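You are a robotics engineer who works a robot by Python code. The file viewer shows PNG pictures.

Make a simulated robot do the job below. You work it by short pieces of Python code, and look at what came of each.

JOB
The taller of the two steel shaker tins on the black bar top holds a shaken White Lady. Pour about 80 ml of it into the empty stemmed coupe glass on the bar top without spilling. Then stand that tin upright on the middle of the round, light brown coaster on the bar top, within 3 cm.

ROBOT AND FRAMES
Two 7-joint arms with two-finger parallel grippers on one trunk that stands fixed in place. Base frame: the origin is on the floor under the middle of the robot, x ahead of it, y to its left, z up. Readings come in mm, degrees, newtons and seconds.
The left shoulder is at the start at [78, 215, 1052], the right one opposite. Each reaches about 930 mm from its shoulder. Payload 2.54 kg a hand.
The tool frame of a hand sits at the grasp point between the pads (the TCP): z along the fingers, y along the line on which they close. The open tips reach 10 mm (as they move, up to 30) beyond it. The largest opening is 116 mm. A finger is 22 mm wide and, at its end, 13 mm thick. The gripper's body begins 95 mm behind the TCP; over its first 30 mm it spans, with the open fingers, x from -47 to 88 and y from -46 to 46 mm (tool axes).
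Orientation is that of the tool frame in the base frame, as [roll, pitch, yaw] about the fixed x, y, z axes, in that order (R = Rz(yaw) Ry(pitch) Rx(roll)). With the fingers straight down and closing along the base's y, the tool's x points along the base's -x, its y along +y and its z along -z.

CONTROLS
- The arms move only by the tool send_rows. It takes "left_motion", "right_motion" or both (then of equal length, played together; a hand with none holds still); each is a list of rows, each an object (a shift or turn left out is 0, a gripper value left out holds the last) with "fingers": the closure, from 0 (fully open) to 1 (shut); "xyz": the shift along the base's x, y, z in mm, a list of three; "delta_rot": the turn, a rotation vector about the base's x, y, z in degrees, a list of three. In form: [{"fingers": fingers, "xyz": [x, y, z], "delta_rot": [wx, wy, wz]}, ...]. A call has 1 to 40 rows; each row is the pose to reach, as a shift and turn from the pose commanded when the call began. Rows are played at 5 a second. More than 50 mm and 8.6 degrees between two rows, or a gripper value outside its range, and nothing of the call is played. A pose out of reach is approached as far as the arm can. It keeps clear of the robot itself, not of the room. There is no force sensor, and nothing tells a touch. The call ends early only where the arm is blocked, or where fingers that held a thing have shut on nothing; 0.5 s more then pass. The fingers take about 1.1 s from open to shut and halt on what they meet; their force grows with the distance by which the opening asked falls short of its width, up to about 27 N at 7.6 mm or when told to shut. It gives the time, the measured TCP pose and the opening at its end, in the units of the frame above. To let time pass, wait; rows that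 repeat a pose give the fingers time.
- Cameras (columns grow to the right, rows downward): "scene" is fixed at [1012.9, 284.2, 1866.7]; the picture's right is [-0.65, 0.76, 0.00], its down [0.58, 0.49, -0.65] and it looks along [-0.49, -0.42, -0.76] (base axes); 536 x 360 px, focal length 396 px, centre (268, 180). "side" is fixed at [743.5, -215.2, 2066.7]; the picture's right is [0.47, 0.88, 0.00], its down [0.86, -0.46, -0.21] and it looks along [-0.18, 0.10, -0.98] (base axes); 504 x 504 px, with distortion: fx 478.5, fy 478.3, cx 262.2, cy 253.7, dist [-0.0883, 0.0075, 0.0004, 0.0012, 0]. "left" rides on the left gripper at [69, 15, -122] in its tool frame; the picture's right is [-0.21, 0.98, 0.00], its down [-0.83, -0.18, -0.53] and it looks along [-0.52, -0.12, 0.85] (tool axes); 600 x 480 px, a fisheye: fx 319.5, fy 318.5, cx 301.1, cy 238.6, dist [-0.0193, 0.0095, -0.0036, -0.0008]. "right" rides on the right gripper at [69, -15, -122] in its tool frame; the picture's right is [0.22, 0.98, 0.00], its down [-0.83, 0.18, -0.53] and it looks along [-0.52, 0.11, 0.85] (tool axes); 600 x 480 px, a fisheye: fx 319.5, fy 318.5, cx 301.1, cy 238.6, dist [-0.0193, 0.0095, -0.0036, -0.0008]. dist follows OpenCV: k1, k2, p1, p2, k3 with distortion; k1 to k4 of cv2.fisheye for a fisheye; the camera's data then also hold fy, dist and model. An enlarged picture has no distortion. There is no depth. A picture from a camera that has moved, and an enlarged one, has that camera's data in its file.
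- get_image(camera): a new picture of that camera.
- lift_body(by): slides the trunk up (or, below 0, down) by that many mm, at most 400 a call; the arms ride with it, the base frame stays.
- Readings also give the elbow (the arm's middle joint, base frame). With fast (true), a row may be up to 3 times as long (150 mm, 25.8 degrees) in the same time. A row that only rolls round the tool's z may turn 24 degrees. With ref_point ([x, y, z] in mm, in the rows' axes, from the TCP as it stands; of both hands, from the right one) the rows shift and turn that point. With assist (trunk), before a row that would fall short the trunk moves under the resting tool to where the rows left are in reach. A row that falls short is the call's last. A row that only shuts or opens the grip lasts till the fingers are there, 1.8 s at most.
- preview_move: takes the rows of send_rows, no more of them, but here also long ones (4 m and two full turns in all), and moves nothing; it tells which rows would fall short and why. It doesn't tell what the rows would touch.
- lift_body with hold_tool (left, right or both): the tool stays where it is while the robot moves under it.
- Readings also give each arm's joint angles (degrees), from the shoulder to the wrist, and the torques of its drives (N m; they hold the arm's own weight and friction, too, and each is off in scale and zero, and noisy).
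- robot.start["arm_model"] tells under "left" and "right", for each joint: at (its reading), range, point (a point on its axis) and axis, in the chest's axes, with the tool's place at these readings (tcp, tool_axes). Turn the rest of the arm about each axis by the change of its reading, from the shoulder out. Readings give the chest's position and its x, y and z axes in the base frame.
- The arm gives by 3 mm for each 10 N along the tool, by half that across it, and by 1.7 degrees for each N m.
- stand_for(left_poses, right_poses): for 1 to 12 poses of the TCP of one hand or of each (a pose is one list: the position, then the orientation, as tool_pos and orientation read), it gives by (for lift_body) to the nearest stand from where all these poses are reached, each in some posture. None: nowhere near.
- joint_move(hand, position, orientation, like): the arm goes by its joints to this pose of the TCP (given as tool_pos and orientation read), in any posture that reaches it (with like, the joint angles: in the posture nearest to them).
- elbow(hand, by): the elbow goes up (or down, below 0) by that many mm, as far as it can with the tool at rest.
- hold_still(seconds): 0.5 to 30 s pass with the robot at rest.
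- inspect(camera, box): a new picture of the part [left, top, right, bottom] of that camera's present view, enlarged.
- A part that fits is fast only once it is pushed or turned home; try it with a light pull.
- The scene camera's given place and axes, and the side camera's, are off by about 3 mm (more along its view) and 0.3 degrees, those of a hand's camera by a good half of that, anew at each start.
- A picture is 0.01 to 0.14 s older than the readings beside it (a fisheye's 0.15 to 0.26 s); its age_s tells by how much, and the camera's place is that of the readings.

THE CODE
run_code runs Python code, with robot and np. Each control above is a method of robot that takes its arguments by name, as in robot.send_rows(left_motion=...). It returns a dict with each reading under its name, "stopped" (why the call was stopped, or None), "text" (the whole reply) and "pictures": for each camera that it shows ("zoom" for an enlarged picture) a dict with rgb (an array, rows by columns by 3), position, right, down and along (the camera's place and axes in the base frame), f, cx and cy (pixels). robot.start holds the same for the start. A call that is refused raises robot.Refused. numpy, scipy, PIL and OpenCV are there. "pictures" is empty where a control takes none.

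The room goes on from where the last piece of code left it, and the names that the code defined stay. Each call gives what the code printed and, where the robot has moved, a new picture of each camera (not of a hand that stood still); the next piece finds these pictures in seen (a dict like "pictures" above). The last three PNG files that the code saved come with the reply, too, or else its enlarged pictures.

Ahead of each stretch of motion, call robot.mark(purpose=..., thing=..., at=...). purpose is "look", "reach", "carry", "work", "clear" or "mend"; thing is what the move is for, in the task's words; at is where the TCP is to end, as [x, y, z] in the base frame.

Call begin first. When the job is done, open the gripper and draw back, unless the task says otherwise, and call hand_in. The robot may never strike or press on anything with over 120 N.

Request:
begin()

```text
The code runs in /workdir/runs/start0.
time_s: 0.0
left_tool_pos: [385.9, 128.1, 1307.4]
left_orientation: [-180.0, -0.1, 179.9]
left_gripper_width: 116.0
left_joint angles: [169.4, 19.0, -129.5, 71.0, -22.5, 115.2, -139.9]
left_joint torques: [6.11, -0.27, 1.82, -8.71, 0.02, -0.04, 0.01]
left_elbow: [151.8, 316.0, 1377.5]
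right_tool_pos: [354.9, -215.1, 1125.5]
right_orientation: [179.9, 0.0, 180.0]
right_gripper_width: 116.1
right_joint angles: [-7.4, 133.8, 46.2, 113.0, -36.4, 97.2, -131.6]
right_joint torques: [6.86, 5.72, 4.97, -5.96, -0.04, -0.05, 0.07]
right_elbow: [125.3, -461.2, 1301.5]
trunk travel left (down, up): [-289.0, 0.0]
chest position: [48.1, -0.4, 1053.7]
chest axes: [[1.0, 0.0, 0.0], [0.0, 1.0, 0.0], [0.0, 0.0, 1.0]]
at 0 s; pictures: scene, right, left, side
```

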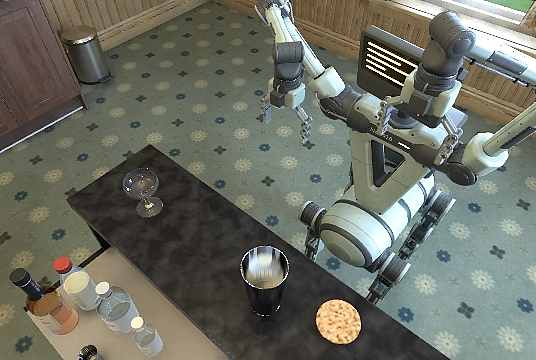

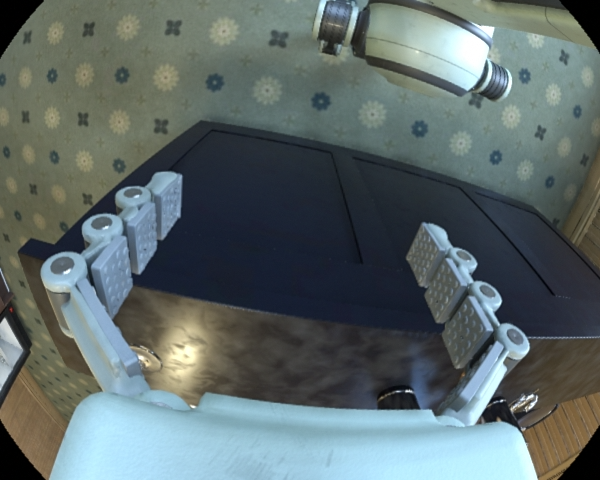

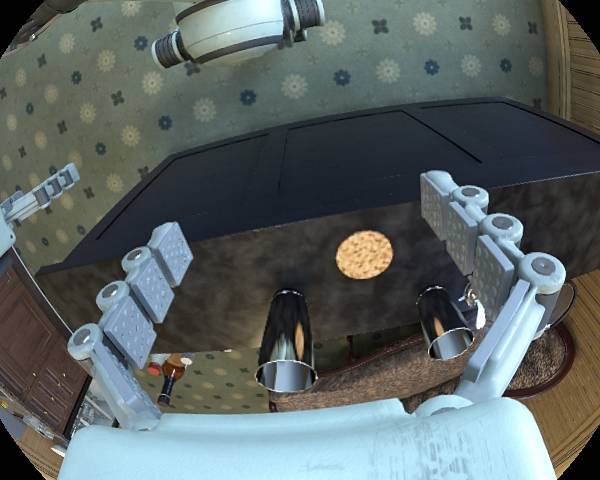

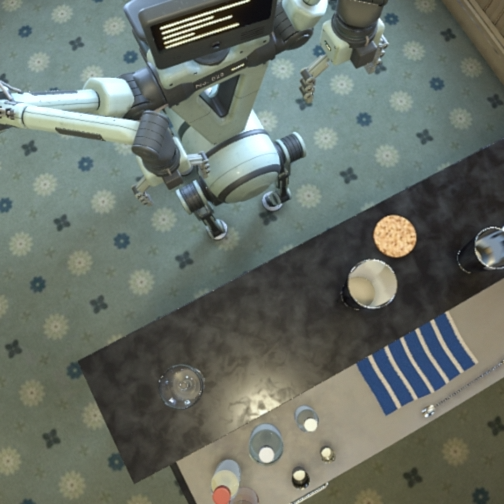

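```python
from PIL import Image
import cv2, json
print(robot.start.keys())
print(robot.start['text'])
print(json.dumps(robot.start['arm_model'],default=lambda x: np.array(x).tolist()))
for k,v in robot.start['pictures'].items():
    print(k,{a:b for a,b in v.items() if a!='rgb'})
Z={}
def zoom(name,cam,box):
    r=robot.inspect(camera=cam,box=box)
    p=r['pictures']['zoom']; Z[name]=p
    print(name,{a:b for a,b in p.items() if a!='rgb'},p['rgb'].shape)
    Image.fromarray(p['rgb']).save(name+'.png')
    return p
zoom('sc_tin','scene',[220,235,310,325])
zoom('sd_tin','side',[328,243,412,327])
zoom('l_tin','left',[225,280,345,400])
```

```text
dict_keys(['stopped', 'text', 'time_s', 'left_tool_pos', 'left_orientation', 'left_gripper_width', 'left_joint angles', 'left_joint torques', 'left_elbow', 'right_tool_pos', 'right_orientation', 'right_gripper_width', 'right_joint angles', 'right_joint torques', 'right_elbow', 'trunk travel left (down, up)', 'chest position', 'chest axes', 'pictures', 'arm_model'])
time_s: 0.0
left_tool_pos: [385.9, 128.1, 1307.4]
left_orientation: [-180.0, -0.1, 179.9]
left_gripper_width: 116.0
left_joint angles: [169.4, 19.0, -129.5, 71.0, -22.5, 115.2, -139.9]
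left_joint torques: [6.11, -0.27, 1.82, -8.71, 0.02, -0.04, 0.01]
left_elbow: [151.8, 316.0, 1377.5]
right_tool_pos: [354.9, -215.1, 1125.5]
right_orientation: [179.9, 0.0, 180.0]
right_gripper_width: 116.1
right_joint angles: [-7.4, 133.8, 46.2, 113.0, -36.4, 97.2, -131.6]
right_joint torques: [6.86, 5.72, 4.97, -5.96, -0.04, -0.05, 0.07]
right_elbow: [125.3, -461.2, 1301.5]
trunk travel left (down, up): [-289.0, 0.0]
chest position: [48.1, -0.4, 1053.7]
chest axes: [[1.0, 0.0, 0.0], [0.0, 1.0, 0.0], [0.0, 0.0, 1.0]]
{"left": {"at": [169.38, 19.03, -129.55, 70.96, -22.48, 115.16, -139.91], "range": [[-66.0, 170.0], [-23.0, 147.0], [-147.0, 147.0], [2.0, 144.0], [-164.0, 164.0], [-115.0, 115.0], [-172.0, 172.0]], "point": [[30.0, 150.6, 0.0], [30.0, 215.0, 0.0], [48.3, 249.2, 97.6], [104.5, 314.5, 327.8], [178.7, 262.0, 390.8], [338.7, 127.3, 489.3], [338.8, 127.3, 434.3]], "axis": [[0.0, -1.0, 0.0], [-0.9829, 0.0, 0.1844], [-0.1743, -0.326, -0.9292], [0.7196, 0.602, -0.3462], [-0.6923, 0.5827, -0.4257], [0.6441, 0.765, -0.0003], [-0.0003, 0.0006, 1.0]], "slides": [false, false, false, false, false, false, false], "tcp": [338.8, 127.2, 254.3], "tool_axes": [[-1.0, 0.0001, -0.0003], [0.0001, 1.0, -0.0006], [0.0003, -0.0006, -1.0]]}, "right": {"at": [-7.4, 133.79, 46.23, 112.97, -36.37, 97.24, -131.63], "range": [[-66.0, 170.0], [-23.0, 147.0], [-147.0, 147.0], [2.0, 144.0], [-164.0, 164.0], [-115.0, 115.0], [-172.0, 172.0]], "point": [[30.0, -150.6, 0.0], [30.0, -215.0, 0.0], [39.4, -290.8, 72.1], [76.3, -457.7, 248.7], [155.4, -386.4, 278.4], [307.7, -214.9, 307.6], [307.7, -214.9, 252.6]], "axis": [[0.0, -1.0, 0.0], [-0.9917, 0.0, 0.1288], [0.0891, -0.7219, 0.6862], [-0.6518, 0.4787, 0.5882], [0.6586, 0.7418, 0.1262], [-0.7478, 0.6639, 0.0], [0.0001, 0.0, -1.0]], "slides":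 [false, false, false, false, false, false, false], "tcp": [307.7, -214.8, 72.6], "tool_axes": [[-1.0, -0.0005, -0.0001], [-0.0005, 1.0, 0.0], [0.0001, 0.0, -1.0]]}}
scene {'position': array([1012.9,  284.2, 1866.7]), 'right': array([-0.652 ,  0.7582,  0.    ]), 'down': array([ 0.5751,  0.4945, -0.6518]), 'along': array([-0.4942, -0.4249, -0.7584]), 'f': 396.2, 'cx': 268.0, 'cy': 180.0, 'age_s': 0.039}
right {'position': array([ 287.3, -229.7, 1246.8]), 'right': array([-2.151e-01,  9.766e-01, -6.000e-04]), 'down': array([0.8255, 0.1821, 0.5343]), 'along': array([ 0.5219,  0.1144, -0.8453]), 'f': 319.5, 'cx': 301.1, 'cy': 238.6, 'fy': 318.5, 'dist': array([-0.0193,  0.0095, -0.0036, -0.0008]), 'model': 'fisheye', 'age_s': 0.182}
left {'position': array([ 318. ,  144.1, 1428.2]), 'right': array([ 2.153e-01,  9.766e-01, -9.000e-04]), 'down': array([ 0.826 , -0.1816,  0.5337]), 'along': array([ 0.521 , -0.1156, -0.8457]), 'f': 319.5, 'cx': 301.1, 'cy': 238.6, 'fy': 318.5, 'dist': array([-0.0193,  0.0095, -0.0036, -0.0008]), 'model': 'fisheye', 'age_s': 0.191}
side {'position': array([ 743.5, -215.2, 2066.7]), 'right': array([0.4733, 0.8809, 0.    ]), 'down': array([ 0.8622, -0.4632, -0.2052]), 'along': array([-0.1808,  0.0971, -0.9787]), 'f': 478.5, 'cx': 262.2, 'cy': 253.7, 'fy': 478.3, 'dist': array([-0.0883,  0.0075,  0.0004,  0.0012,  0.    ]), 'model': 'radial', 'age_s': 0.037}
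sc_tin {'position': array([1012.9,  284.2, 1866.7]), 'right': array([-0.652 ,  0.7582,  0.    ]), 'down': array([ 0.5751,  0.4945, -0.6518]), 'along': array([-0.4942, -0.4249, -0.7584]), 'f': 1584.8, 'cx': 280.0, 'cy': -220.0, 'age_s': 0.039} (360, 536, 3)
sd_tin {'position': array([ 743.5, -215.2, 2066.7]), 'right': array([0.4733, 0.8809, 0.    ]), 'down': array([ 0.8622, -0.4632, -0.2052]), 'along': array([-0.1808,  0.0971, -0.9787]), 'f': 2826.9, 'cx': -389.4, 'cy': 65.3, 'age_s': 0.037} (504, 504, 3)
l_tin {'position': array([ 318. ,  144.1, 1428.2]), 'right': array([ 2.153e-01,  9.766e-01, -9.000e-04]), 'down': array([ 0.826 , -0.1816,  0.5337]), 'along': array([ 0.521 , -0.1156, -0.8457]), 'f': 1363.4, 'cx': 379.0, 'cy': -178.7, 'age_s': 0.191} (600, 600, 3)
at 0 s; pictures: sc_tin.png, sd_tin.png, l_tin.png
```

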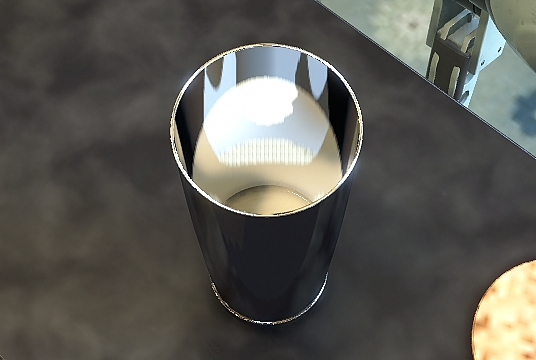

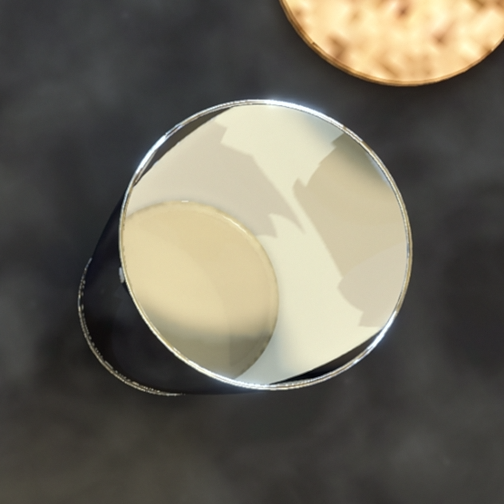

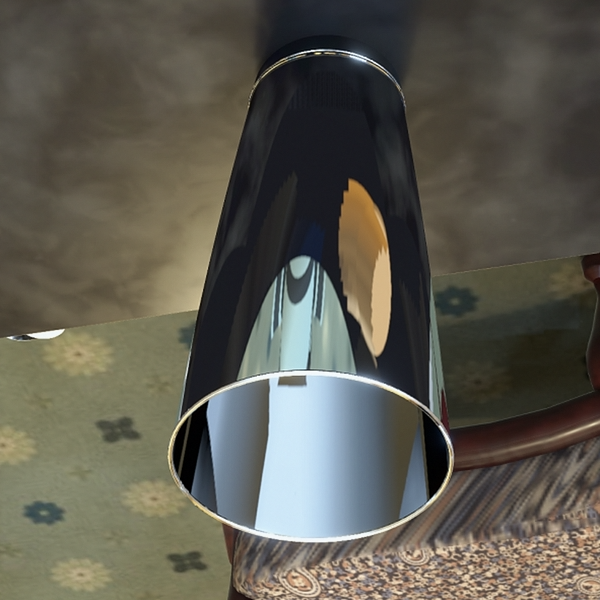

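```python
zoom('sc_gl','scene',[110,162,176,224])
zoom('sd_gl','side',[140,344,224,428])
zoom('l_tin2','left',[390,260,520,390])
```

```text
sc_gl {'position': array([1012.9,  284.2, 1866.7]), 'right': array([-0.652 ,  0.7582,  0.    ]), 'down': array([ 0.5751,  0.4945, -0.6518]), 'along': array([-0.4942, -0.4249, -0.7584]), 'f': 2300.5, 'cx': 993.8, 'cy': 104.5, 'age_s': 0.039} (360, 536, 3)
sd_gl {'position': array([ 743.5, -215.2, 2066.7]), 'right': array([0.4733, 0.8809, 0.    ]), 'down': array([ 0.8622, -0.4632, -0.2052]), 'along': array([-0.1808,  0.0971, -0.9787]), 'f': 2775.3, 'cx': 724.4, 'cy': -526.1, 'age_s': 0.037} (504, 504, 3)
l_tin2 {'position': array([ 318. ,  144.1, 1428.2]), 'right': array([ 2.153e-01,  9.766e-01, -9.000e-04]), 'down': array([ 0.826 , -0.1816,  0.5337]), 'along': array([ 0.521 , -0.1156, -0.8457]), 'f': 945.1, 'cx': -270.8, 'cy': -35.0, 'age_s': 0.191} (600, 600, 3)
at 0 s; pictures: sc_gl.png, sd_gl.png, l_tin2.png
```

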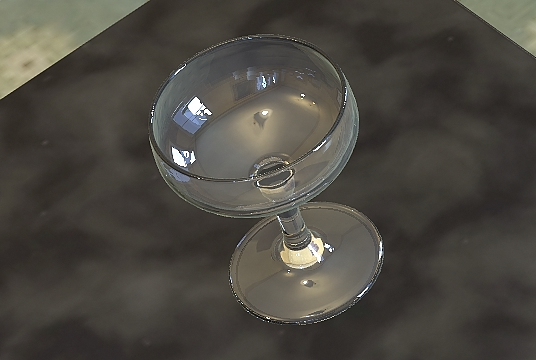

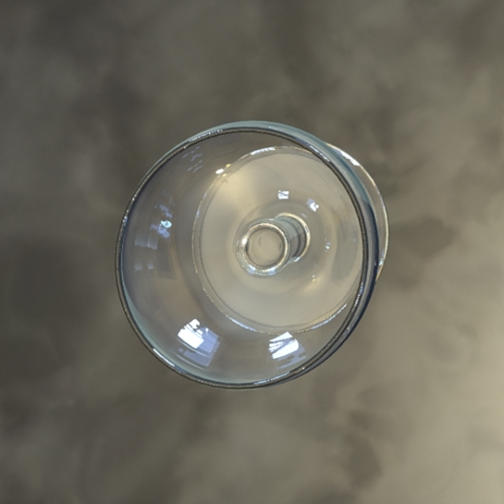

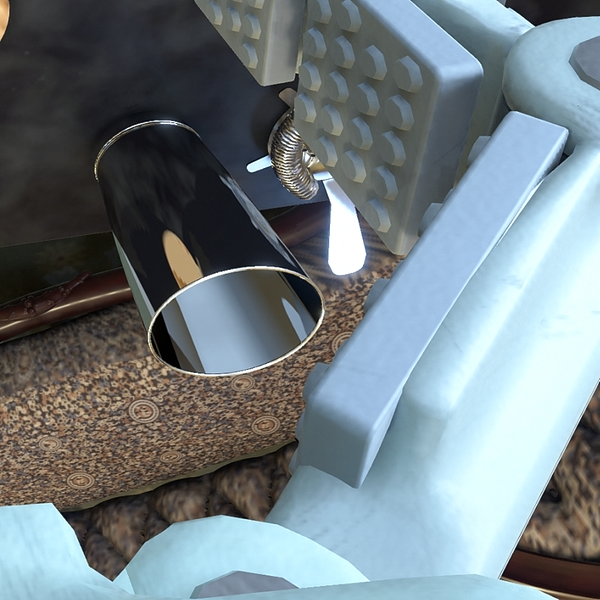

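```python
zoom('sc_co','scene',[305,291,371,353])
zoom('sd_co','side',[353,194,437,278])
zoom('l_co','left',[314,205,414,305])
```

```text
sc_co {'position': array([1012.9,  284.2, 1866.7]), 'right': array([-0.652 ,  0.7582,  0.    ]), 'down': array([ 0.5751,  0.4945, -0.6518]), 'along': array([-0.4942, -0.4249, -0.7584]), 'f': 2300.5, 'cx': -138.5, 'cy': -644.5, 'age_s': 0.039} (360, 536, 3)
sd_co {'position': array([ 743.5, -215.2, 2066.7]), 'right': array([0.4733, 0.8809, 0.    ]), 'down': array([ 0.8622, -0.4632, -0.2052]), 'along': array([-0.1808,  0.0971, -0.9787]), 'f': 2806.6, 'cx': -534.1, 'cy': 357.5, 'age_s': 0.037} (504, 504, 3)
l_co {'position': array([ 318. ,  144.1, 1428.2]), 'right': array([ 2.153e-01,  9.766e-01, -9.000e-04]), 'down': array([ 0.826 , -0.1816,  0.5337]), 'along': array([ 0.521 , -0.1156, -0.8457]), 'f': 1788.2, 'cx': -72.1, 'cy': 200.8, 'age_s': 0.191} (600, 600, 3)
at 0 s; pictures: sc_co.png, sd_co.png, l_co.png
```

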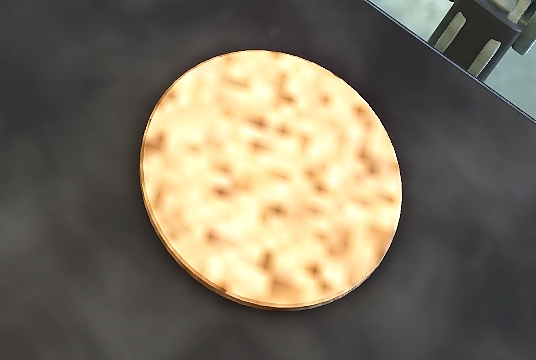

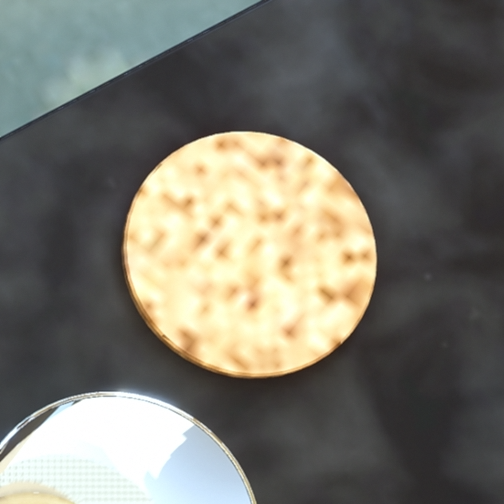

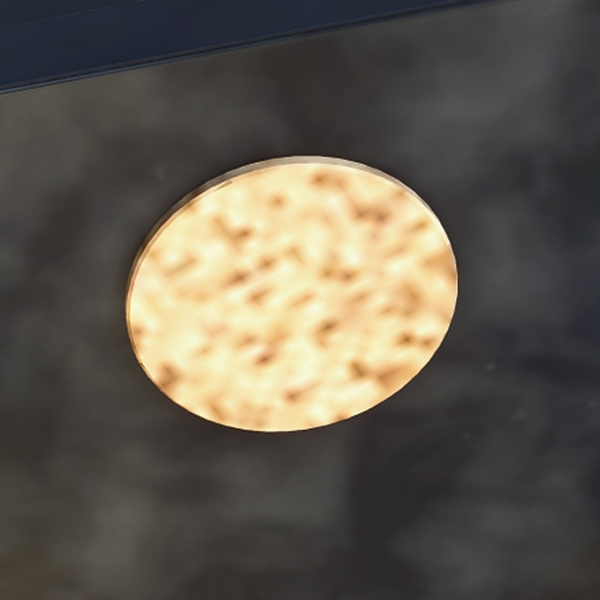

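```python
from scipy.optimize import least_squares
from scipy.spatial.transform import Rotation as Ro
def ray(p,u,v):
    fy=p.get('fy',p['f'])
    x=(u-p['cx'])/p['f']; y=(v-p['cy'])/fy
    if 'dist' in p:
        K=np.array([[p['f'],0,p['cx']],[0,fy,p['cy']],[0,0,1.]])
        pt=np.array([[[u,v]]],float)
        if p['model']=='fisheye': x,y=cv2.fisheye.undistortPoints(pt,K,np.array(p['dist']))[0,0]
        else: x,y=cv2.undistortPoints(pt,K,np.array(p['dist']))[0,0]
    d=np.array(p['along'])+x*np.array(p['right'])+y*np.array(p['down'])
    return np.array(p['position'],float),d/np.linalg.norm(d)
def proj(p,X):
    X=np.atleast_2d(X)-np.array(p['position'])
    c=np.stack([X@p['right'],X@p['down'],X@p['along']],1)
    fy=p.get('fy',p['f'])
    if 'dist' in p:
        K=np.array([[p['f'],0,p['cx']],[0,fy,p['cy']],[0,0,1.]])
        if p['model']=='fisheye': return cv2.fisheye.projectPoints(c[None],np.zeros(3),np.zeros(3),K,np.array(p['dist']))[0][0]
        return cv2.projectPoints(c,np.zeros(3),np.zeros(3),K,np.array(p['dist']))[0][:,0]
    return np.stack([p['cx']+p['f']*c[:,0]/c[:,2],p['cy']+fy*c[:,1]/c[:,2]],1)
def onz(p,u,v,z):
    o,d=ray(p,u,v); return o+d*(z-o[2])/d[2]
def fitcirc(obs,x0):
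    def res(x):
        r=[]
        for n,pts in obs.items():
            for u,v in pts:
                q=onz(Z[n],u,v,x[2]); r.append(np.hypot(q[0]-x[0],q[1]-x[1])-x[3])
        return r
    s=least_squares(res,x0); return s.x.round(1),np.round(s.fun,1)
tin_rim={'sc_tin':[(267,44),(171,130),(363,128),(267,215),(198,70),(335,68),(198,189),(336,187)],
'sd_tin':[(258,100),(120,235),(412,252),(275,389),(160,143),(370,146),(160,338),(370,350)],
'l_tin':[(310,370),(168,457),(454,455),(310,542),(210,395),(410,393),(210,517),(410,519)]}
print('tin rim',fitcirc(tin_rim,[600,100,1000,45]))
tin_base={'sc_tin':[(212,285),(222,305),(245,320),(269,324),(300,315),(320,295),(327,275)],
'sd_tin':[(89,260),(80,295),(86,335),(105,366),(135,387),(170,395)],
'l_tin':[(249,100),(262,74),(290,55),(325,49),(360,56),(390,75),(405,100)]}
print('tin base',fitcirc(tin_base,[600,100,900,30]))
co={'sc_co':[(255,50),(143,165),(401,195),(290,306),(180,77),(360,96),(180,255),(370,273)],
'sd_co':[(243,131),(126,245),(377,262),(255,373),(160,168),(340,172),(160,333),(340,343)],
'l_co':[(310,163),(130,315),(457,280),(275,432),(190,205),(420,200),(170,398),(410,382)]}
print('coaster',fitcirc(co,[600,200,900,50]))
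gl={'sc_gl':[(265,35),(150,130),(347,88),(230,180),(185,65),(320,53),(175,167),(310,153)],
'sd_gl':[(245,127),(117,262),(368,245),(240,387),(160,166),(330,165),(155,352),(330,348)]}
print('glass rim',fitcirc(gl,[600,-400,1000,45]))
glb={'sc_gl':[(230,272),(383,250),(300,323),(320,202),(250,309),(360,296),(360,214),(250,230)],
'sd_gl':[(330,145),(360,166),(380,195),(389,235),(383,268)]}
print('glass base',fitcirc(glb,[600,-400,900,35]))
liq={'sd_tin':[(130,214),(150,204),(180,200),(215,207),(245,226),(268,258),(277,298),(271,338),(255,366),(240,380)],
'sc_tin':[(225,200),(245,188),(268,185),(290,189),(310,201)]}
print('liq',fitcirc(liq,[600,100,950,35]))
```

```text
tin rim (array([ 727. ,   31.7, 1157.8,   47.5]), array([ 0.7,  1.5, -1.3, -1.5,  1.8, -0. , -0. , -2.5,  0.1, -3. ,  2.5,
       -0.4, -2.6,  2.5, -2.7,  1.3,  1.5,  1.2, -0.9, -0.5,  1.2,  1.3,
        1.2, -1.5]))
tin base (array([727.6,  31.3, 989.7,  32.6]), array([ 1.8,  1.6,  0. , -0.8, -1. , -0.3,  0.4, -0.5, -2.2, -2.7, -2. ,
       -1. ,  0.4,  2.7,  1.8,  1.3,  0.5, -0.4, -0.5,  0.6]))
coaster (array([652. , 184.4, 985.9,  49.7]), array([ 1.6,  1. , -1.4, -1. ,  2.1, -0.2, -0.3, -1.3, -0.1, -2.7,  2.8,
       -0.4, -3. ,  1.9, -1.3,  1.8,  1.7,  0.5, -1.1, -1.1,  1.2,  0.7,
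        0.1, -1.5]))
glass rim (array([ 727. , -389.4, 1102.6,   41.8]), array([ 0.2,  2.2, -1.1,  0. ,  0.7, -2.9,  1.6, -1.3,  2.6,  0.5,  0.4,
       -2. ,  1.2,  0.8, -1.5, -1.2]))
glass base (array([ 728.2, -389.5,  990.7,   35.7]), array([ 0.6, -0.8,  0.5, -0.3, -0.2, -0.8, -1.6,  0.7,  2.3,  1.2,  0.4,
       -0.5, -1.5]))
liq (array([ 816.3,  125.1, 2055.3,  345.2]), array([ 0.3,  0.2,  0.1, -0. , -0.1, -0.2, -0.2, -0.1,  0. ,  0.1, -1.1,
        0.6,  1. ,  0.5, -1. ]))
at 0 s; pictures: none, as the robot has not moved
```

```python
def camof(n): return {'sc':'scene','sd':'side','l':'left','r':'right'}[n.split('_')[0]]
CAL={c:np.zeros(6) for c in ['scene','side','left','right']}
def cal(p,c):
    # c: shift (cam axes) and rotation (cam axes, deg)
    A=np.stack([p['right'],p['down'],p['along']],1)
    U,_,Vt=np.linalg.svd(A); A=U@Vt
    B=A@Ro.from_rotvec(np.radians(c[3:])).as_matrix()
    q=dict(p); q['position']=np.array(p['position'])+A@c[:3]; q['right'],q['down'],q['along']=B.T
    return q
def ZC(n): return cal(Z[n],CAL[camof(n)])
def circ(c,n=180):
    t=np.linspace(0,2*np.pi,n,endpoint=False)
    return np.stack([c[0]+c[3]*np.cos(t),c[1]+c[3]*np.sin(t),c[2]+0*t],1)
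def cres(p,pts,c):
    r=[]
    for u,v in pts:
        q=onz(p,u,v,c[2]); r.append(np.hypot(q[0]-c[0],q[1]-c[1])-c[3])
    return r
cams=['scene','side','left']
def unpack(x):
    C={c:x[6*i:6*i+6] for i,c in enumerate(cams)}
    y=x[18:]
    O={'rim':[y[0],y[1],y[2],y[3]],'base':[y[0],y[1],y[4],y[5]],'liq':[y[0],y[1],y[6],y[7]],'co':y[8:12],'gl':y[12:16],'glb':[y[12],y[13],y[16],y[17]]}
    return C,O
OBS={'rim':tin_rim,'base':tin_base,'liq':liq,'co':co,'gl':gl,'glb':glb}
def res(x):
    C,O=unpack(x); r=[]
    for k,ob in OBS.items():
        for n,pts in ob.items():
            r+=list(np.array(cres(cal(Z[n],C[camof(n)]),pts,O[k]))/0.5)
    for c in cams:
        s=0.6 if c=='left' else 1
        r+=list(C[c]/(s*np.array([2,2,4,.2,.2,.2])))
    return r
x0=np.r_[np.zeros(18),727,32,1158,47,989,32,1040,35,652,184,986,50,727,-389,1102,42,990,36]
s=least_squares(res,x0,loss='soft_l1')
C,O=unpack(s.x); CAL.update(C)
for k in C: print(k,C[k].round(2))
for k in O: print(k,np.round(O[k],1))
def overlay(n,curves,sc=2,p=None):
    p=p or ZC(n)
    im=cv2.resize(p['rgb'],None,fx=sc,fy=sc,interpolation=cv2.INTER_CUBIC)
    for X in curves:
        for u,v in proj(p,X):
            if abs(u)<5000 and abs(v)<5000: cv2.circle(im,(int(round(u*sc)),int(round(v*sc))),1,(255,0,0),-1)
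    return im
Image.fromarray(overlay('sd_tin',[circ(O[k],60) for k in ['rim','base','liq']])).save('a.png')
Image.fromarray(overlay('sc_tin',[circ(O[k],60) for k in ['rim','base','liq']],3)[:,400:1200]).save('b.png')
Image.fromarray(overlay('sc_gl',[circ(O[k],60) for k in ['gl','glb']],3)[:,350:1250]).save('c.png')
```

```text
scene [0.85 0.97 2.89 0.06 0.21 0.02]
side [-3.21 -0.26 -1.54  0.13 -0.02 -0.05]
left [0.33 0.49 0.1  0.08 0.11 0.  ]
rim [ 724.4   32.5 1158.6   47.3]
base [724.4  32.5 994.3  34. ]
liq [ 724.4   32.5 1021.7   36.2]
co [649.4 185.1 987.5  49.5]
gl [ 721.9 -392.  1096.2   42. ]
glb [ 721.9 -392.   982.7   35.7]
at 0 s; pictures: a.png, b.png, c.png
```

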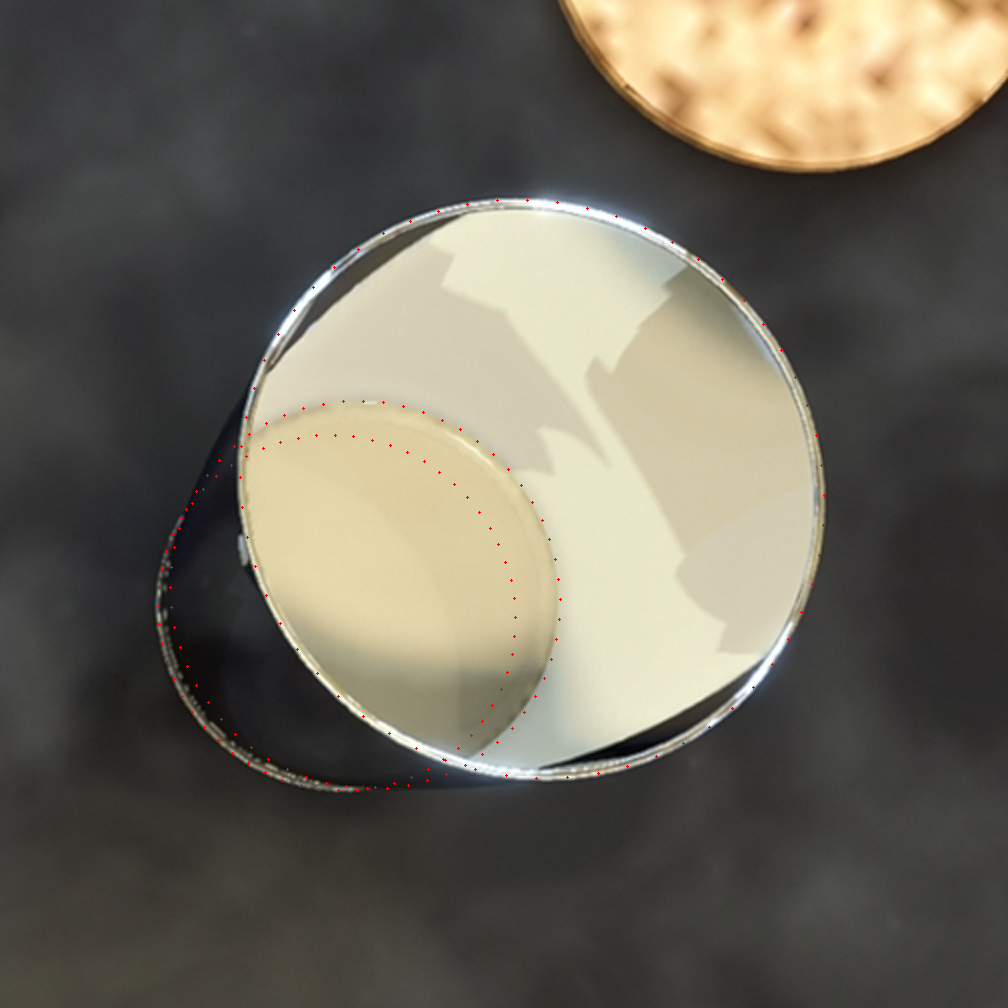

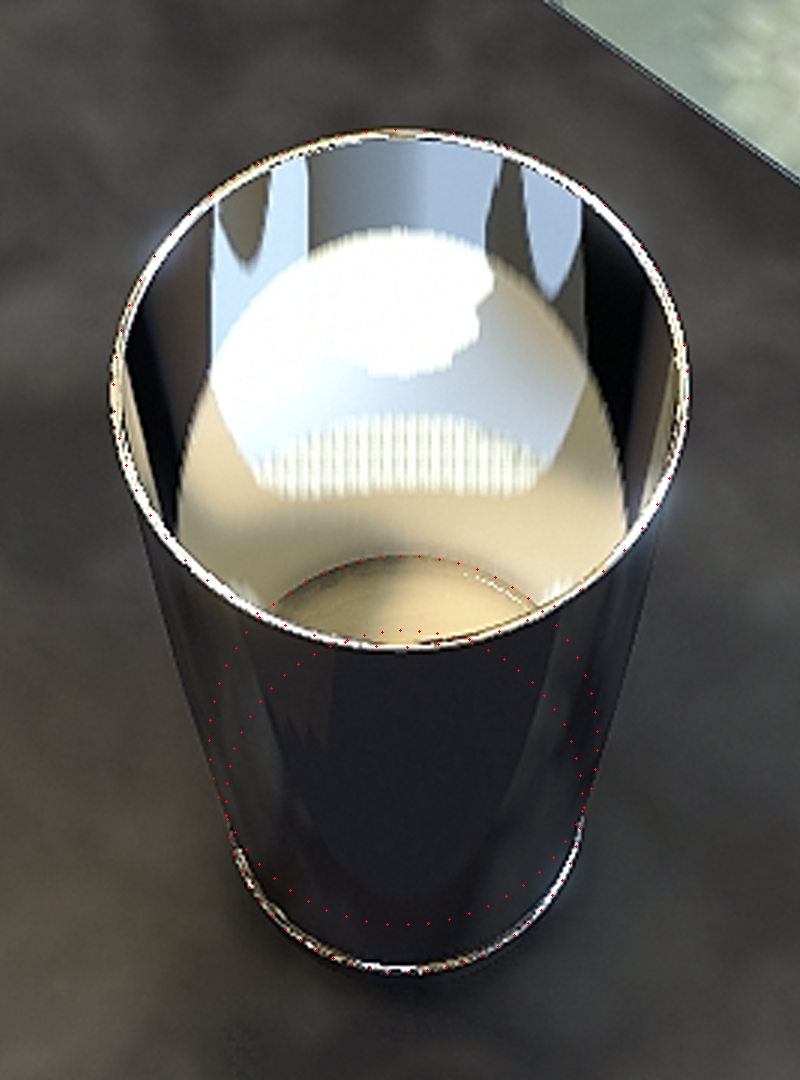

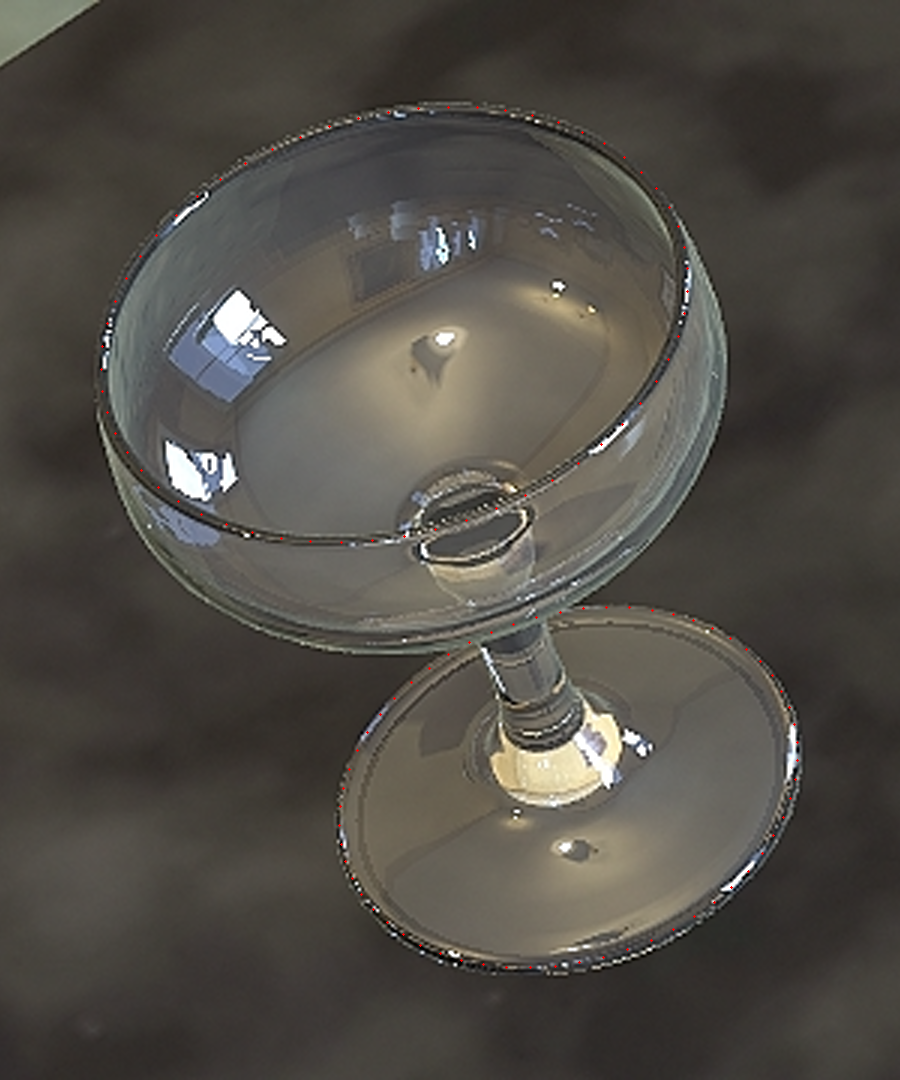

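```python
zoom('sd_tin2','side',[420,208,504,292])
# other tin: base ring & rim from left zoom, vertical axis, base ring at z~992
p=ZC('l_tin2')
b=[(96,175),(100,155),(120,133),(155,121),(185,125),(198,135)]
rm=[(149,340),(170,297),(215,274),(262,267),(305,278),(324,305),(300,348),(255,369),(205,374),(165,364)]
s2=least_squares(lambda x:cres(p,b,[x[0],x[1],992,x[2]])+cres(p,rm,[x[0],x[1],x[3],x[4]]),[750,350,30,1130,43]);print('tin2',s2.x.round(1))
P=robot.start['pictures']
sd=cal(P['side'],CAL['side'])
for uv in [(78,360),(133,483),(500,140),(300,246),(360,362)]: print(uv,onz(sd,*uv,982).round(0))
def Vtin(th,head=0,R=46.2,r0=32.3,H=174.):
    # ml held at tilt th (deg) with level `head` mm above the lip
    z=(np.arange(800)+.5)/800*H; r=r0+(R-r0)*z/H
    t=np.radians(th)
    x0=R-((H-z)*np.cos(t)+head)/np.sin(t)
    c=np.clip(x0/r,-1,1)
    return (r*r*(np.arccos(c)-c*np.sqrt(1-c*c))).sum()*H/800/1000
for th in range(60,86,2): print(th,round(Vtin(th),1),round(Vtin(th,1),1),round(Vtin(th,0,H=168,r0=32.8),1))
def Rt(psi,th=0):
    a=np.radians(psi); z=np.array([np.cos(a),np.sin(a),0]); x=np.array([0,0,1.]); y=np.cross(z,x)
    return Ro.from_matrix(np.stack([x,y,z],1))*Ro.from_rotvec([0,0,np.radians(th)])
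def eul(R): return R.as_euler('xyz',degrees=True).tolist()
st=robot.start
p0=np.array(st['right_tool_pos']); R0=Ro.from_euler('xyz',st['right_orientation'],degrees=True)
def rows_from(poses,p0,R0,f=None):
    out=[]
    for i,(p,R) in enumerate(poses):
        d={'xyz':(np.array(p)-p0).round(2).tolist(),'delta_rot':np.degrees((R*R0.inv()).as_rotvec()).round(3).tolist()}
        if f is not None: d['fingers']=float(f[i] if hasattr(f,'__len__') else f)
        out.append(d)
    return out
psi=15
T=np.array([724.4,32.5,1075.]); pre=T-125*Rt(psi).as_matrix()[:,2]
rv=(Rt(psi)*R0.inv()).as_rotvec(); ang=np.linalg.norm(rv); ax=rv/ang; print(ax,np.degrees(ang),pre)
for a in [ang,ang-2*np.pi]:
    N=28
    poses=[(p0+(pre-p0)*s,Ro.from_rotvec(ax*a*s)*R0) for s in np.arange(1,N+1)/N]
    r=robot.preview_move(right_motion=rows_from(poses,p0,R0)); print(np.degrees(a),r['text'])
```

```text
sd_tin2 {'position': array([ 743.5, -215.2, 2066.7]), 'right': array([0.4733, 0.8809, 0.    ]), 'down': array([ 0.8622, -0.4632, -0.2052]), 'along': array([-0.1808,  0.0971, -0.9787]), 'f': 2736.4, 'cx': -910.3, 'cy': 273.8, 'age_s': 0.037} (504, 504, 3)
tin2 [ 785.3  312.1   33.  1111.5   43.9]
(78, 360) [ 559. -592.  982.]
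(133, 483) [ 853. -595.  982.]
(500, 140) [563. 555. 982.]
(300, 246) [564. -23. 982.]
(360, 362) [860. -34. 982.]
60 409.5 419.8 389.8
62 379.1 389.8 359.4
64 345.6 356.8 325.9
66 308.4 320.1 289.0
68 268.6 280.4 250.7
70 228.3 239.9 212.5
72 188.6 199.9 175.2
74 150.5 161.2 139.6
76 114.5 124.5 106.0
78 81.2 90.4 75.1
80 51.5 59.5 47.6
82 26.2 32.9 24.2
84 7.2 11.9 6.6
[ 0.70402166  0.09331131 -0.70402166] 169.3381846501823 [6.03659272e+02 1.47619362e-01 1.07500000e+03]
169.3381846501823 every row is in reach
-190.6618153498177 right hand would fall short: row 7, 8, 9, 10, 11, 12, 13, 14, 15, 16, 17, 18, 19, 20, 21, 22, 23, 24, 25, 26, 27 (row 7: joint 2, 6 at its end (1 is at the shoulder); short by 13.0 mm and 7.0 degrees; another posture of the arm reaches the last pose; with assist the robot looks for a place from which the rows are in reach)
at 0 s; pictures: scene, side, sd_tin2.png
```

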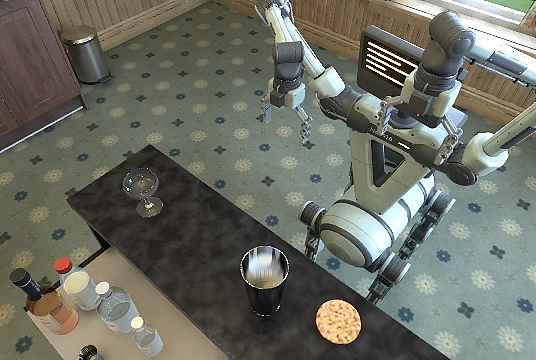

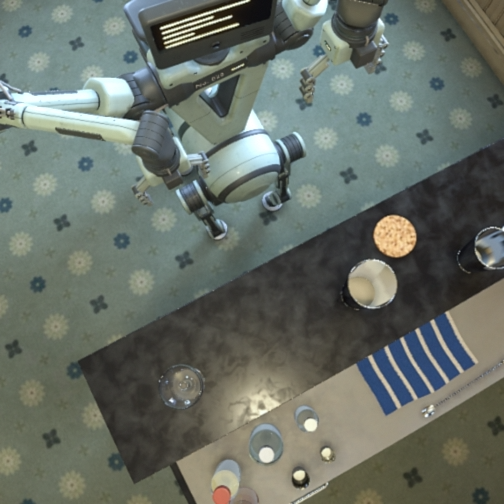

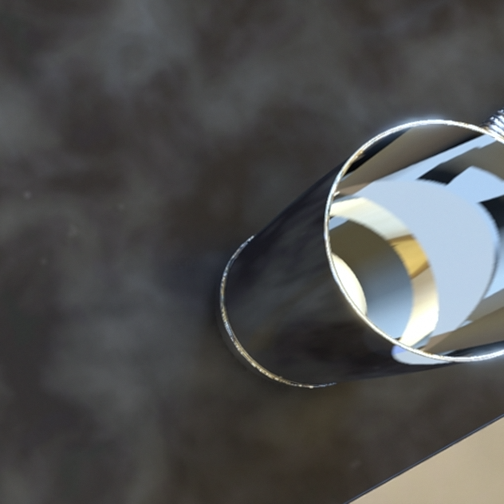

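```python
pr=P['right']
def ony(p,u,v,y):
    o,d=ray(p,u,v); return o+d*(y-o[1])/d[1]
for uv in [(183,175),(181,213),(160,200),(160,240),(153,203),(155,245),(131,224),(136,274),(125,237),(131,283),(95,265),(111,320)]:
    print(uv,R0.inv().apply(ony(pr,*uv,p0[1]-58)-p0).round(1))
G=np.array([722.,-392,1096.]); COA=np.array([649.4,185.1,987.5])
psi=15
T=np.array([724.4,32.5,1072.]); pre=T-110*Rt(psi).as_matrix()[:,2]
lip_t=np.array([86.6,47,0])
def pour_pose(th,psi,back=8,up=18):
    R=Rt(psi,th); d=Rt(psi).as_matrix()[:,1]
    L=G-back*d+[0,0,up]
    return L-R.apply(lip_t),R
for pp in [0,15]:
    poses=[(p0+(pre-p0)*s,Ro.from_rotvec(ax*ang*s)*R0) for s in np.arange(1,9)/8]
    poses+=[(T,Rt(psi)),(T+[0,-20,60],Rt(psi)),pour_pose(55,pp,15,40),pour_pose(75,pp),pour_pose(85,pp),pour_pose(55,pp,15,40),(T+[0,-20,60],Rt(psi)),(COA+[0,0,130],Rt(28)),(COA+[0,0,90],Rt(28)),(COA+[0,0,90]-120*Rt(28).as_matrix()[:,2],Rt(28))]
    r=robot.preview_move(right_motion=rows_from(poses,p0,R0)); print(r)
print(pour_pose(80,0)[0])
```

```text
(183, 175) [  7.2 -58.   13. ]
(181, 213) [-13.2 -58.   12.5]
(160, 200) [  7.9 -58.  -15.7]
(160, 240) [-10.6 -58.  -16.4]
(153, 203) [ 10.2 -58.  -22.8]
(155, 245) [ -9.4 -58.  -22.1]
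(131, 224) [ 12.  -57.9 -41.6]
(136, 274) [ -8.9 -57.9 -41.7]
(125, 237) [ 10.1 -57.9 -46.4]
(131, 283) [ -9.2 -57.9 -46.4]
(95, 265) [ 13.2 -57.9 -65.2]
(111, 320) [ -9.9 -57.9 -63.8]
{'stopped': None, 'text': 'right hand would fall short: row 8, 9, 10, 11, 15, 16, 17, 18 (row 8: joint 1, 2 at its end (1 is at the shoulder); short by 5.0 mm and 2.0 degrees; another posture of the arm reaches the last pose; with assist the robot looks for a place from which the rows are in reach)', 'right hand would fall short': 'row 8, 9, 10, 11, 15, 16, 17, 18 (row 8: joint 1, 2 at its end (1 is at the shoulder); short by 5.0 mm and 2.0 degrees; another posture of the arm reaches the last pose; with assist the robot looks for a place from which the rows are in reach)', 'pictures': {}}
{'stopped': None, 'text': 'right hand would fall short: row 8, 9, 10, 11, 12, 13, 14, 15, 16, 17, 18 (row 8: joint 1, 2 at its end (1 is at the shoulder); short by 5.0 mm and 2.0 degrees; another posture of the arm reaches the last pose; with assist the robot looks for a place from which the rows are in reach)', 'right hand would fall short': 'row 8, 9, 10, 11, 12, 13, 14, 15, 16, 17, 18 (row 8: joint 1, 2 at its end (1 is at the shoulder); short by 5.0 mm and 2.0 degrees; another posture of the arm reaches the last pose; with assist the robot looks for a place from which the rows are in reach)', 'pictures': {}}
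[ 722.         -290.55418424 1145.24803221]
at 0 s; pictures: scene, side
```

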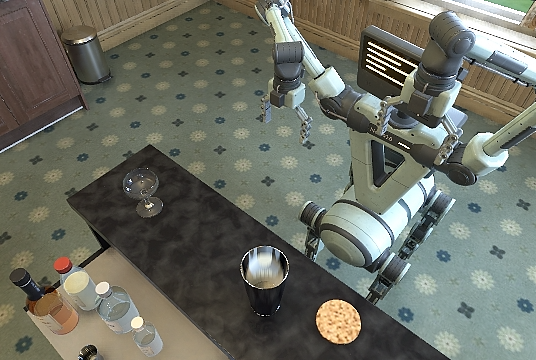

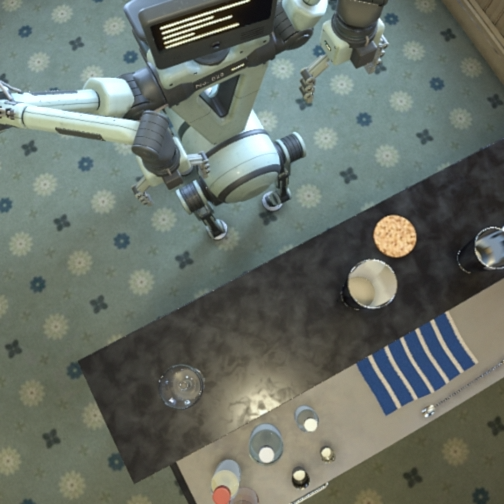

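```python
AM=robot.start['arm_model']; CH=np.array(st['chest position'])
def fk(hand,q):
    m=AM[hand]; Rm=np.eye(3); t=np.zeros(3); pts=[]
    for i in range(7):
        a=np.array(m['axis'][i],float); a/=np.linalg.norm(a); p=np.array(m['point'][i],float)
        pts.append(Rm@p+t+CH)
        Ri=Ro.from_rotvec(a*np.radians(q[i]-m['at'][i])).as_matrix()
        t=Rm@(p-Ri@p)+t; Rm=Rm@Ri
    return Rm@np.array(m['tcp'])+t+CH,Ro.from_matrix(Rm@np.array(m['tool_axes']).T),np.array(pts)
def ik(hand,p,R,q0,w=0.02):
    rg=np.array(AM[hand]['range'])
    def f(q):
        a,B,_=fk(hand,q); return np.r_[a-p,3*np.degrees((B*R.inv()).as_rotvec()),w*(q-q0)]
    s=least_squares(f,np.clip(q0,rg[:,0]+.1,rg[:,1]-.1),bounds=(rg[:,0],rg[:,1])); return s.x,np.linalg.norm(s.fun[:6])
pl0=np.array(st['left_tool_pos']); Rl0=Ro.from_euler('xyz',st['left_orientation'],degrees=True)
for psi,pp in [(-15,-15),(-15,-25),(-15,-35),(-10,0)]:
  pre=T-110*Rt(psi).as_matrix()[:,2]
  rv=(Rt(psi)*Rl0.inv()).as_rotvec(); an=np.linalg.norm(rv); a_=rv/an
  for a in [an,an-2*np.pi]:
    poses=[(pl0+(pre-pl0)*s,Ro.from_rotvec(a_*a*s)*Rl0) for s in np.arange(1,9)/8]
    poses+=[(T,Rt(psi)),(T+[0,-20,60],Rt(psi)),pour_pose(55,pp,15,40),pour_pose(75,pp),pour_pose(85,pp),pour_pose(55,pp,15,40),(T+[0,-20,60],Rt(psi)),(COA+[0,0,130],Rt(-10)),(COA+[0,0,90],Rt(-10)),(COA+[0,0,90]-120*Rt(-10).as_matrix()[:,2],Rt(-10))]
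    r=robot.preview_move(left_motion=rows_from(poses,pl0,Rl0)); print(psi,pp,a_.round(2),round(np.degrees(a)),r['text'])
for hand,ps,pp,pc,q in [('right',20,5,30,np.array([50,20,-20,80,0,0,0.])),('left',-15,-25,-10,np.array([60,20,-20,80,0,0,0.]))]:
    for nm,(p,R) in [('pre',(T-110*Rt(ps).as_matrix()[:,2],Rt(ps))),('grasp',(T,Rt(ps))),('pour',pour_pose(80,pp)),('co',(COA+[0,0,90],Rt(pc)))]:
        q,e=ik(hand,p,R,q); print(hand,nm,q.round(0),round(e,2),fk(hand,q)[2][[3,5]].round(0).tolist())
```

```text
-15 -15 [-0.7   0.09  0.7 ] 169 left hand would fall short: row 8, 9, 10, 11, 12, 15, 16, 17, 18 (row 8: joint 5 at its end (1 is at the shoulder); short by 25.0 mm and 12.0 degrees; the last pose is in reach with the trunk moved by -100.0 mm; with assist the robot looks for a place from which the rows are in reach)
-15 -15 [-0.7   0.09  0.7 ] -191 left hand would fall short: row 3, 4, 5, 6, 7, 8, 18 (row 3: joint 6, 7 at its end (1 is at the shoulder); short by 7.0 mm and 4.0 degrees; the last pose is in reach with the trunk moved by -100.0 mm; with assist the robot looks for a place from which the rows are in reach)
-15 -25 [-0.7   0.09  0.7 ] 169 left hand would fall short: row 8, 9, 10, 11, 12, 13, 15, 16, 17, 18 (row 8: joint 5 at its end (1 is at the shoulder); short by 25.0 mm and 12.0 degrees; the last pose is in reach with the trunk moved by -100.0 mm; with assist the robot looks for a place from which the rows are in reach)
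-15 -25 [-0.7   0.09  0.7 ] -191 left hand would fall short: row 3, 4, 5, 6, 7, 8, 18 (row 3: joint 6, 7 at its end (1 is at the shoulder); short by 7.0 mm and 4.0 degrees; the last pose is in reach with the trunk moved by -100.0 mm; with assist the robot looks for a place from which the rows are in reach)
-15 -35 [-0.7   0.09  0.7 ] 169 left hand would fall short: row 8, 9, 10, 11, 12, 13, 14, 15, 16, 17, 18 (row 8: joint 5 at its end (1 is at the shoulder); short by 25.0 mm and 12.0 degrees; the last pose is in reach with the trunk moved by -100.0 mm; with assist the robot looks for a place from which the rows are in reach)
-15 -35 [-0.7   0.09  0.7 ] -191 left hand would fall short: row 3, 4, 5, 6, 7, 8, 18 (row 3: joint 6, 7 at its end (1 is at the shoulder); short by 7.0 mm and 4.0 degrees; the last pose is in reach with the trunk moved by -100.0 mm; with assist the robot looks for a place from which the rows are in reach)
-10 0 [-0.71  0.06  0.71] 173 left hand would fall short: row 8, 9, 10, 11, 12, 13, 14, 16, 17, 18 (row 8: joint 5 at its end (1 is at the shoulder); short by 34.0 mm and 17.0 degrees; the last pose is in reach with the trunk moved by -100.0 mm; with assist the robot looks for a place from which the rows are in reach)
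-10 0 [-0.71  0.06  0.71] -187 left hand would fall short: row 3, 4, 5, 6, 7, 8, 11, 12, 13, 14, 18 (row 3: joint 6, 7 at its end (1 is at the shoulder); short by 12.0 mm and 7.0 degrees; the last pose is in reach with the trunk moved by -100.0 mm; with assist the robot looks for a place from which the rows are in reach)
right pre [  80.   38.  -76.  126.    3.  -67. -101.] 0.02 [[361.0, -418.0, 1010.0], [400.0, -85.0, 1072.0]]
right grasp [  82.   28.  -77.  104.    2.  -55. -102.] 0.0 [[393.0, -364.0, 1014.0], [504.0, -48.0, 1072.0]]
right pour [ 65.  60. -42. 111.  26. -48. -49.] 0.01 [[254.0, -511.0, 987.0], [479.0, -311.0, 1145.0]]
right co [ 88.  12. -84. 102.   3. -60. -97.] 0.01 [[424.0, -270.0, 1042.0], [446.0, 68.0, 1077.0]]
left pre [  79.   46.  -75.  130.    3.  -69. -101.] 0.02 [[333.0, 452.0, 1011.0], [391.0, 122.0, 1072.0]]
left grasp [  81.   36.  -76.  108.    3.  -57. -103.] 0.0 [[370.0, 403.0, 1012.0], [497.0, 93.0, 1072.0]]
left pour [ 106.  -15.  -99.   52.   20.  -41. -169.] 0.03 [[398.0, 103.0, 1143.0], [552.0, -201.0, 1145.0]]
left co [ 82.  64. -77. 128.   6. -54. -99.] 0.02 [[250.0, 519.0, 1035.0], [418.0, 226.0, 1078.0]]
at 0 s; pictures: scene, side
```

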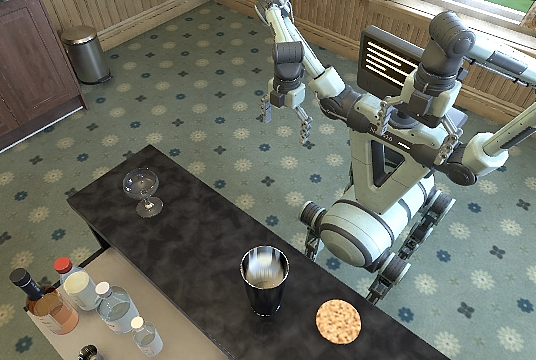

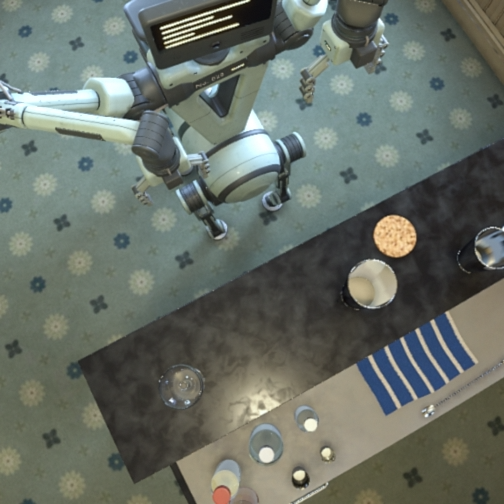

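```python
q0=np.array(st['right_joint angles'])
def ikfix(p,R,qs,j,val):
    rg=np.array(AM['right']['range'])
    def f(q):
        a,B,_=fk('right',q); return np.r_[a-p,3*np.degrees((B*R.inv()).as_rotvec()),q[j]-val]
    s=least_squares(f,np.clip(qs,rg[:,0]+.1,rg[:,1]-.1),bounds=(rg[:,0],rg[:,1])); return s.x,np.linalg.norm(s.fun)
def pathinfo(q1,p1,show=False):
    S=np.linspace(0,1,21); F=[fk('right',q0+(q1-q0)*s) for s in S]; X=np.array([f[0] for f in F])
    d=(p1-p0)/np.linalg.norm(p1-p0); t=np.clip((X-p0)@d,0,np.linalg.norm(p1-p0)); dev=np.linalg.norm(X-p0-t[:,None]*d,axis=1)
    rot=sum(np.degrees((F[i+1][1]*F[i][1].inv()).magnitude()) for i in range(20))
    if show:
        for f in F[::2]: print(f[0].round(0),f[1].as_matrix()[:,2].round(2),f[1].as_matrix()[:,0].round(2),f[2][3].round(0))
    return dict(dev=round(dev.max()),minz=round(X[:,2].min()),maxx=round(X[:,0].max()),L=round(np.linalg.norm(np.diff(X,axis=0),axis=1).sum()),rot=round(rot))
for ps,back in [(20,130),(30,130)]:
    p1=T-back*Rt(ps).as_matrix()[:,2]+[0,0,15]
    for j1 in [20,35,50,65,80,100]:
        for qs in ([60,30,-60,125,10,-65,-100],[60,30,-60,125,-150,65,70],[60,30,-60,125,150,65,70]):
            q,e=ikfix(p1,Rt(ps),np.array(qs,float),0,j1)
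            if e<1: print(ps,q.round(0),fk('right',q)[2][3].round(0),pathinfo(q,p1))
```

```text
20 [  35.   -1.  -24.  130.   -1.  -73. -166.] [ 294. -204.  777.] {'dev': 227, 'minz': 1087, 'maxx': 644, 'L': 655, 'rot': 222}
20 [  50.   22.  -41.  130.    3.  -72. -137.] [ 339. -337.  854.] {'dev': 208, 'minz': 1087, 'maxx': 638, 'L': 590, 'rot': 206}
20 [  65.   34.  -57.  130.    4.  -71. -118.] [ 354. -397.  937.] {'dev': 197, 'minz': 1087, 'maxx': 633, 'L': 556, 'rot': 198}
20 [  80.   39.  -73.  130.    6.  -70. -104.] [ 357. -423. 1010.] {'dev': 189, 'minz': 1087, 'maxx': 628, 'L': 532, 'rot': 195}
20 [100.  41. -94. 130.   6. -68. -87.] [ 350. -431. 1100.] {'dev': 176, 'minz': 1087, 'maxx': 618, 'L': 509, 'rot': 194}
30 [  36.    7.  -17.  128.   21.  -67. -172.] [ 297. -255.  782.] {'dev': 241, 'minz': 1087, 'maxx': 646, 'L': 718, 'rot': 227}
30 [  35.    5.  -15.  128. -159.   68.    5.] [ 294. -239.  779.] {'dev': 270, 'minz': 941, 'maxx': 627, 'L': 724, 'rot': 180}
30 [  50.   34.  -38.  128.   20.  -56. -140.] [ 316. -400.  874.] {'dev': 195, 'minz': 1087, 'maxx': 632, 'L': 574, 'rot': 202}
30 [  50.   34.  -38.  128. -160.   56.   40.] [ 316. -400.  874.] {'dev': 277, 'minz': 976, 'maxx': 636, 'L': 724, 'rot': 193}
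30 [  65.   45.  -56.  128.   16.  -51. -120.] [ 318. -450.  954.] {'dev': 173, 'minz': 1087, 'maxx': 624, 'L': 511, 'rot': 191}
30 [  65.   45.  -55.  128. -164.   51.   59.] [ 319. -450.  954.] {'dev': 288, 'minz': 994, 'maxx': 641, 'L': 746, 'rot': 202}
30 [  80.   50.  -73.  128.   11.  -48. -106.] [ 316. -470. 1018.] {'dev': 159, 'minz': 1087, 'maxx': 619, 'L': 476, 'rot': 185}
30 [100.  51. -95. 128.   6. -47. -88.] [ 310. -476. 1093.] {'dev': 144, 'minz': 1087, 'maxx': 613, 'L': 451, 'rot': 182}
at 0 s; pictures: none, as the robot has not moved
```

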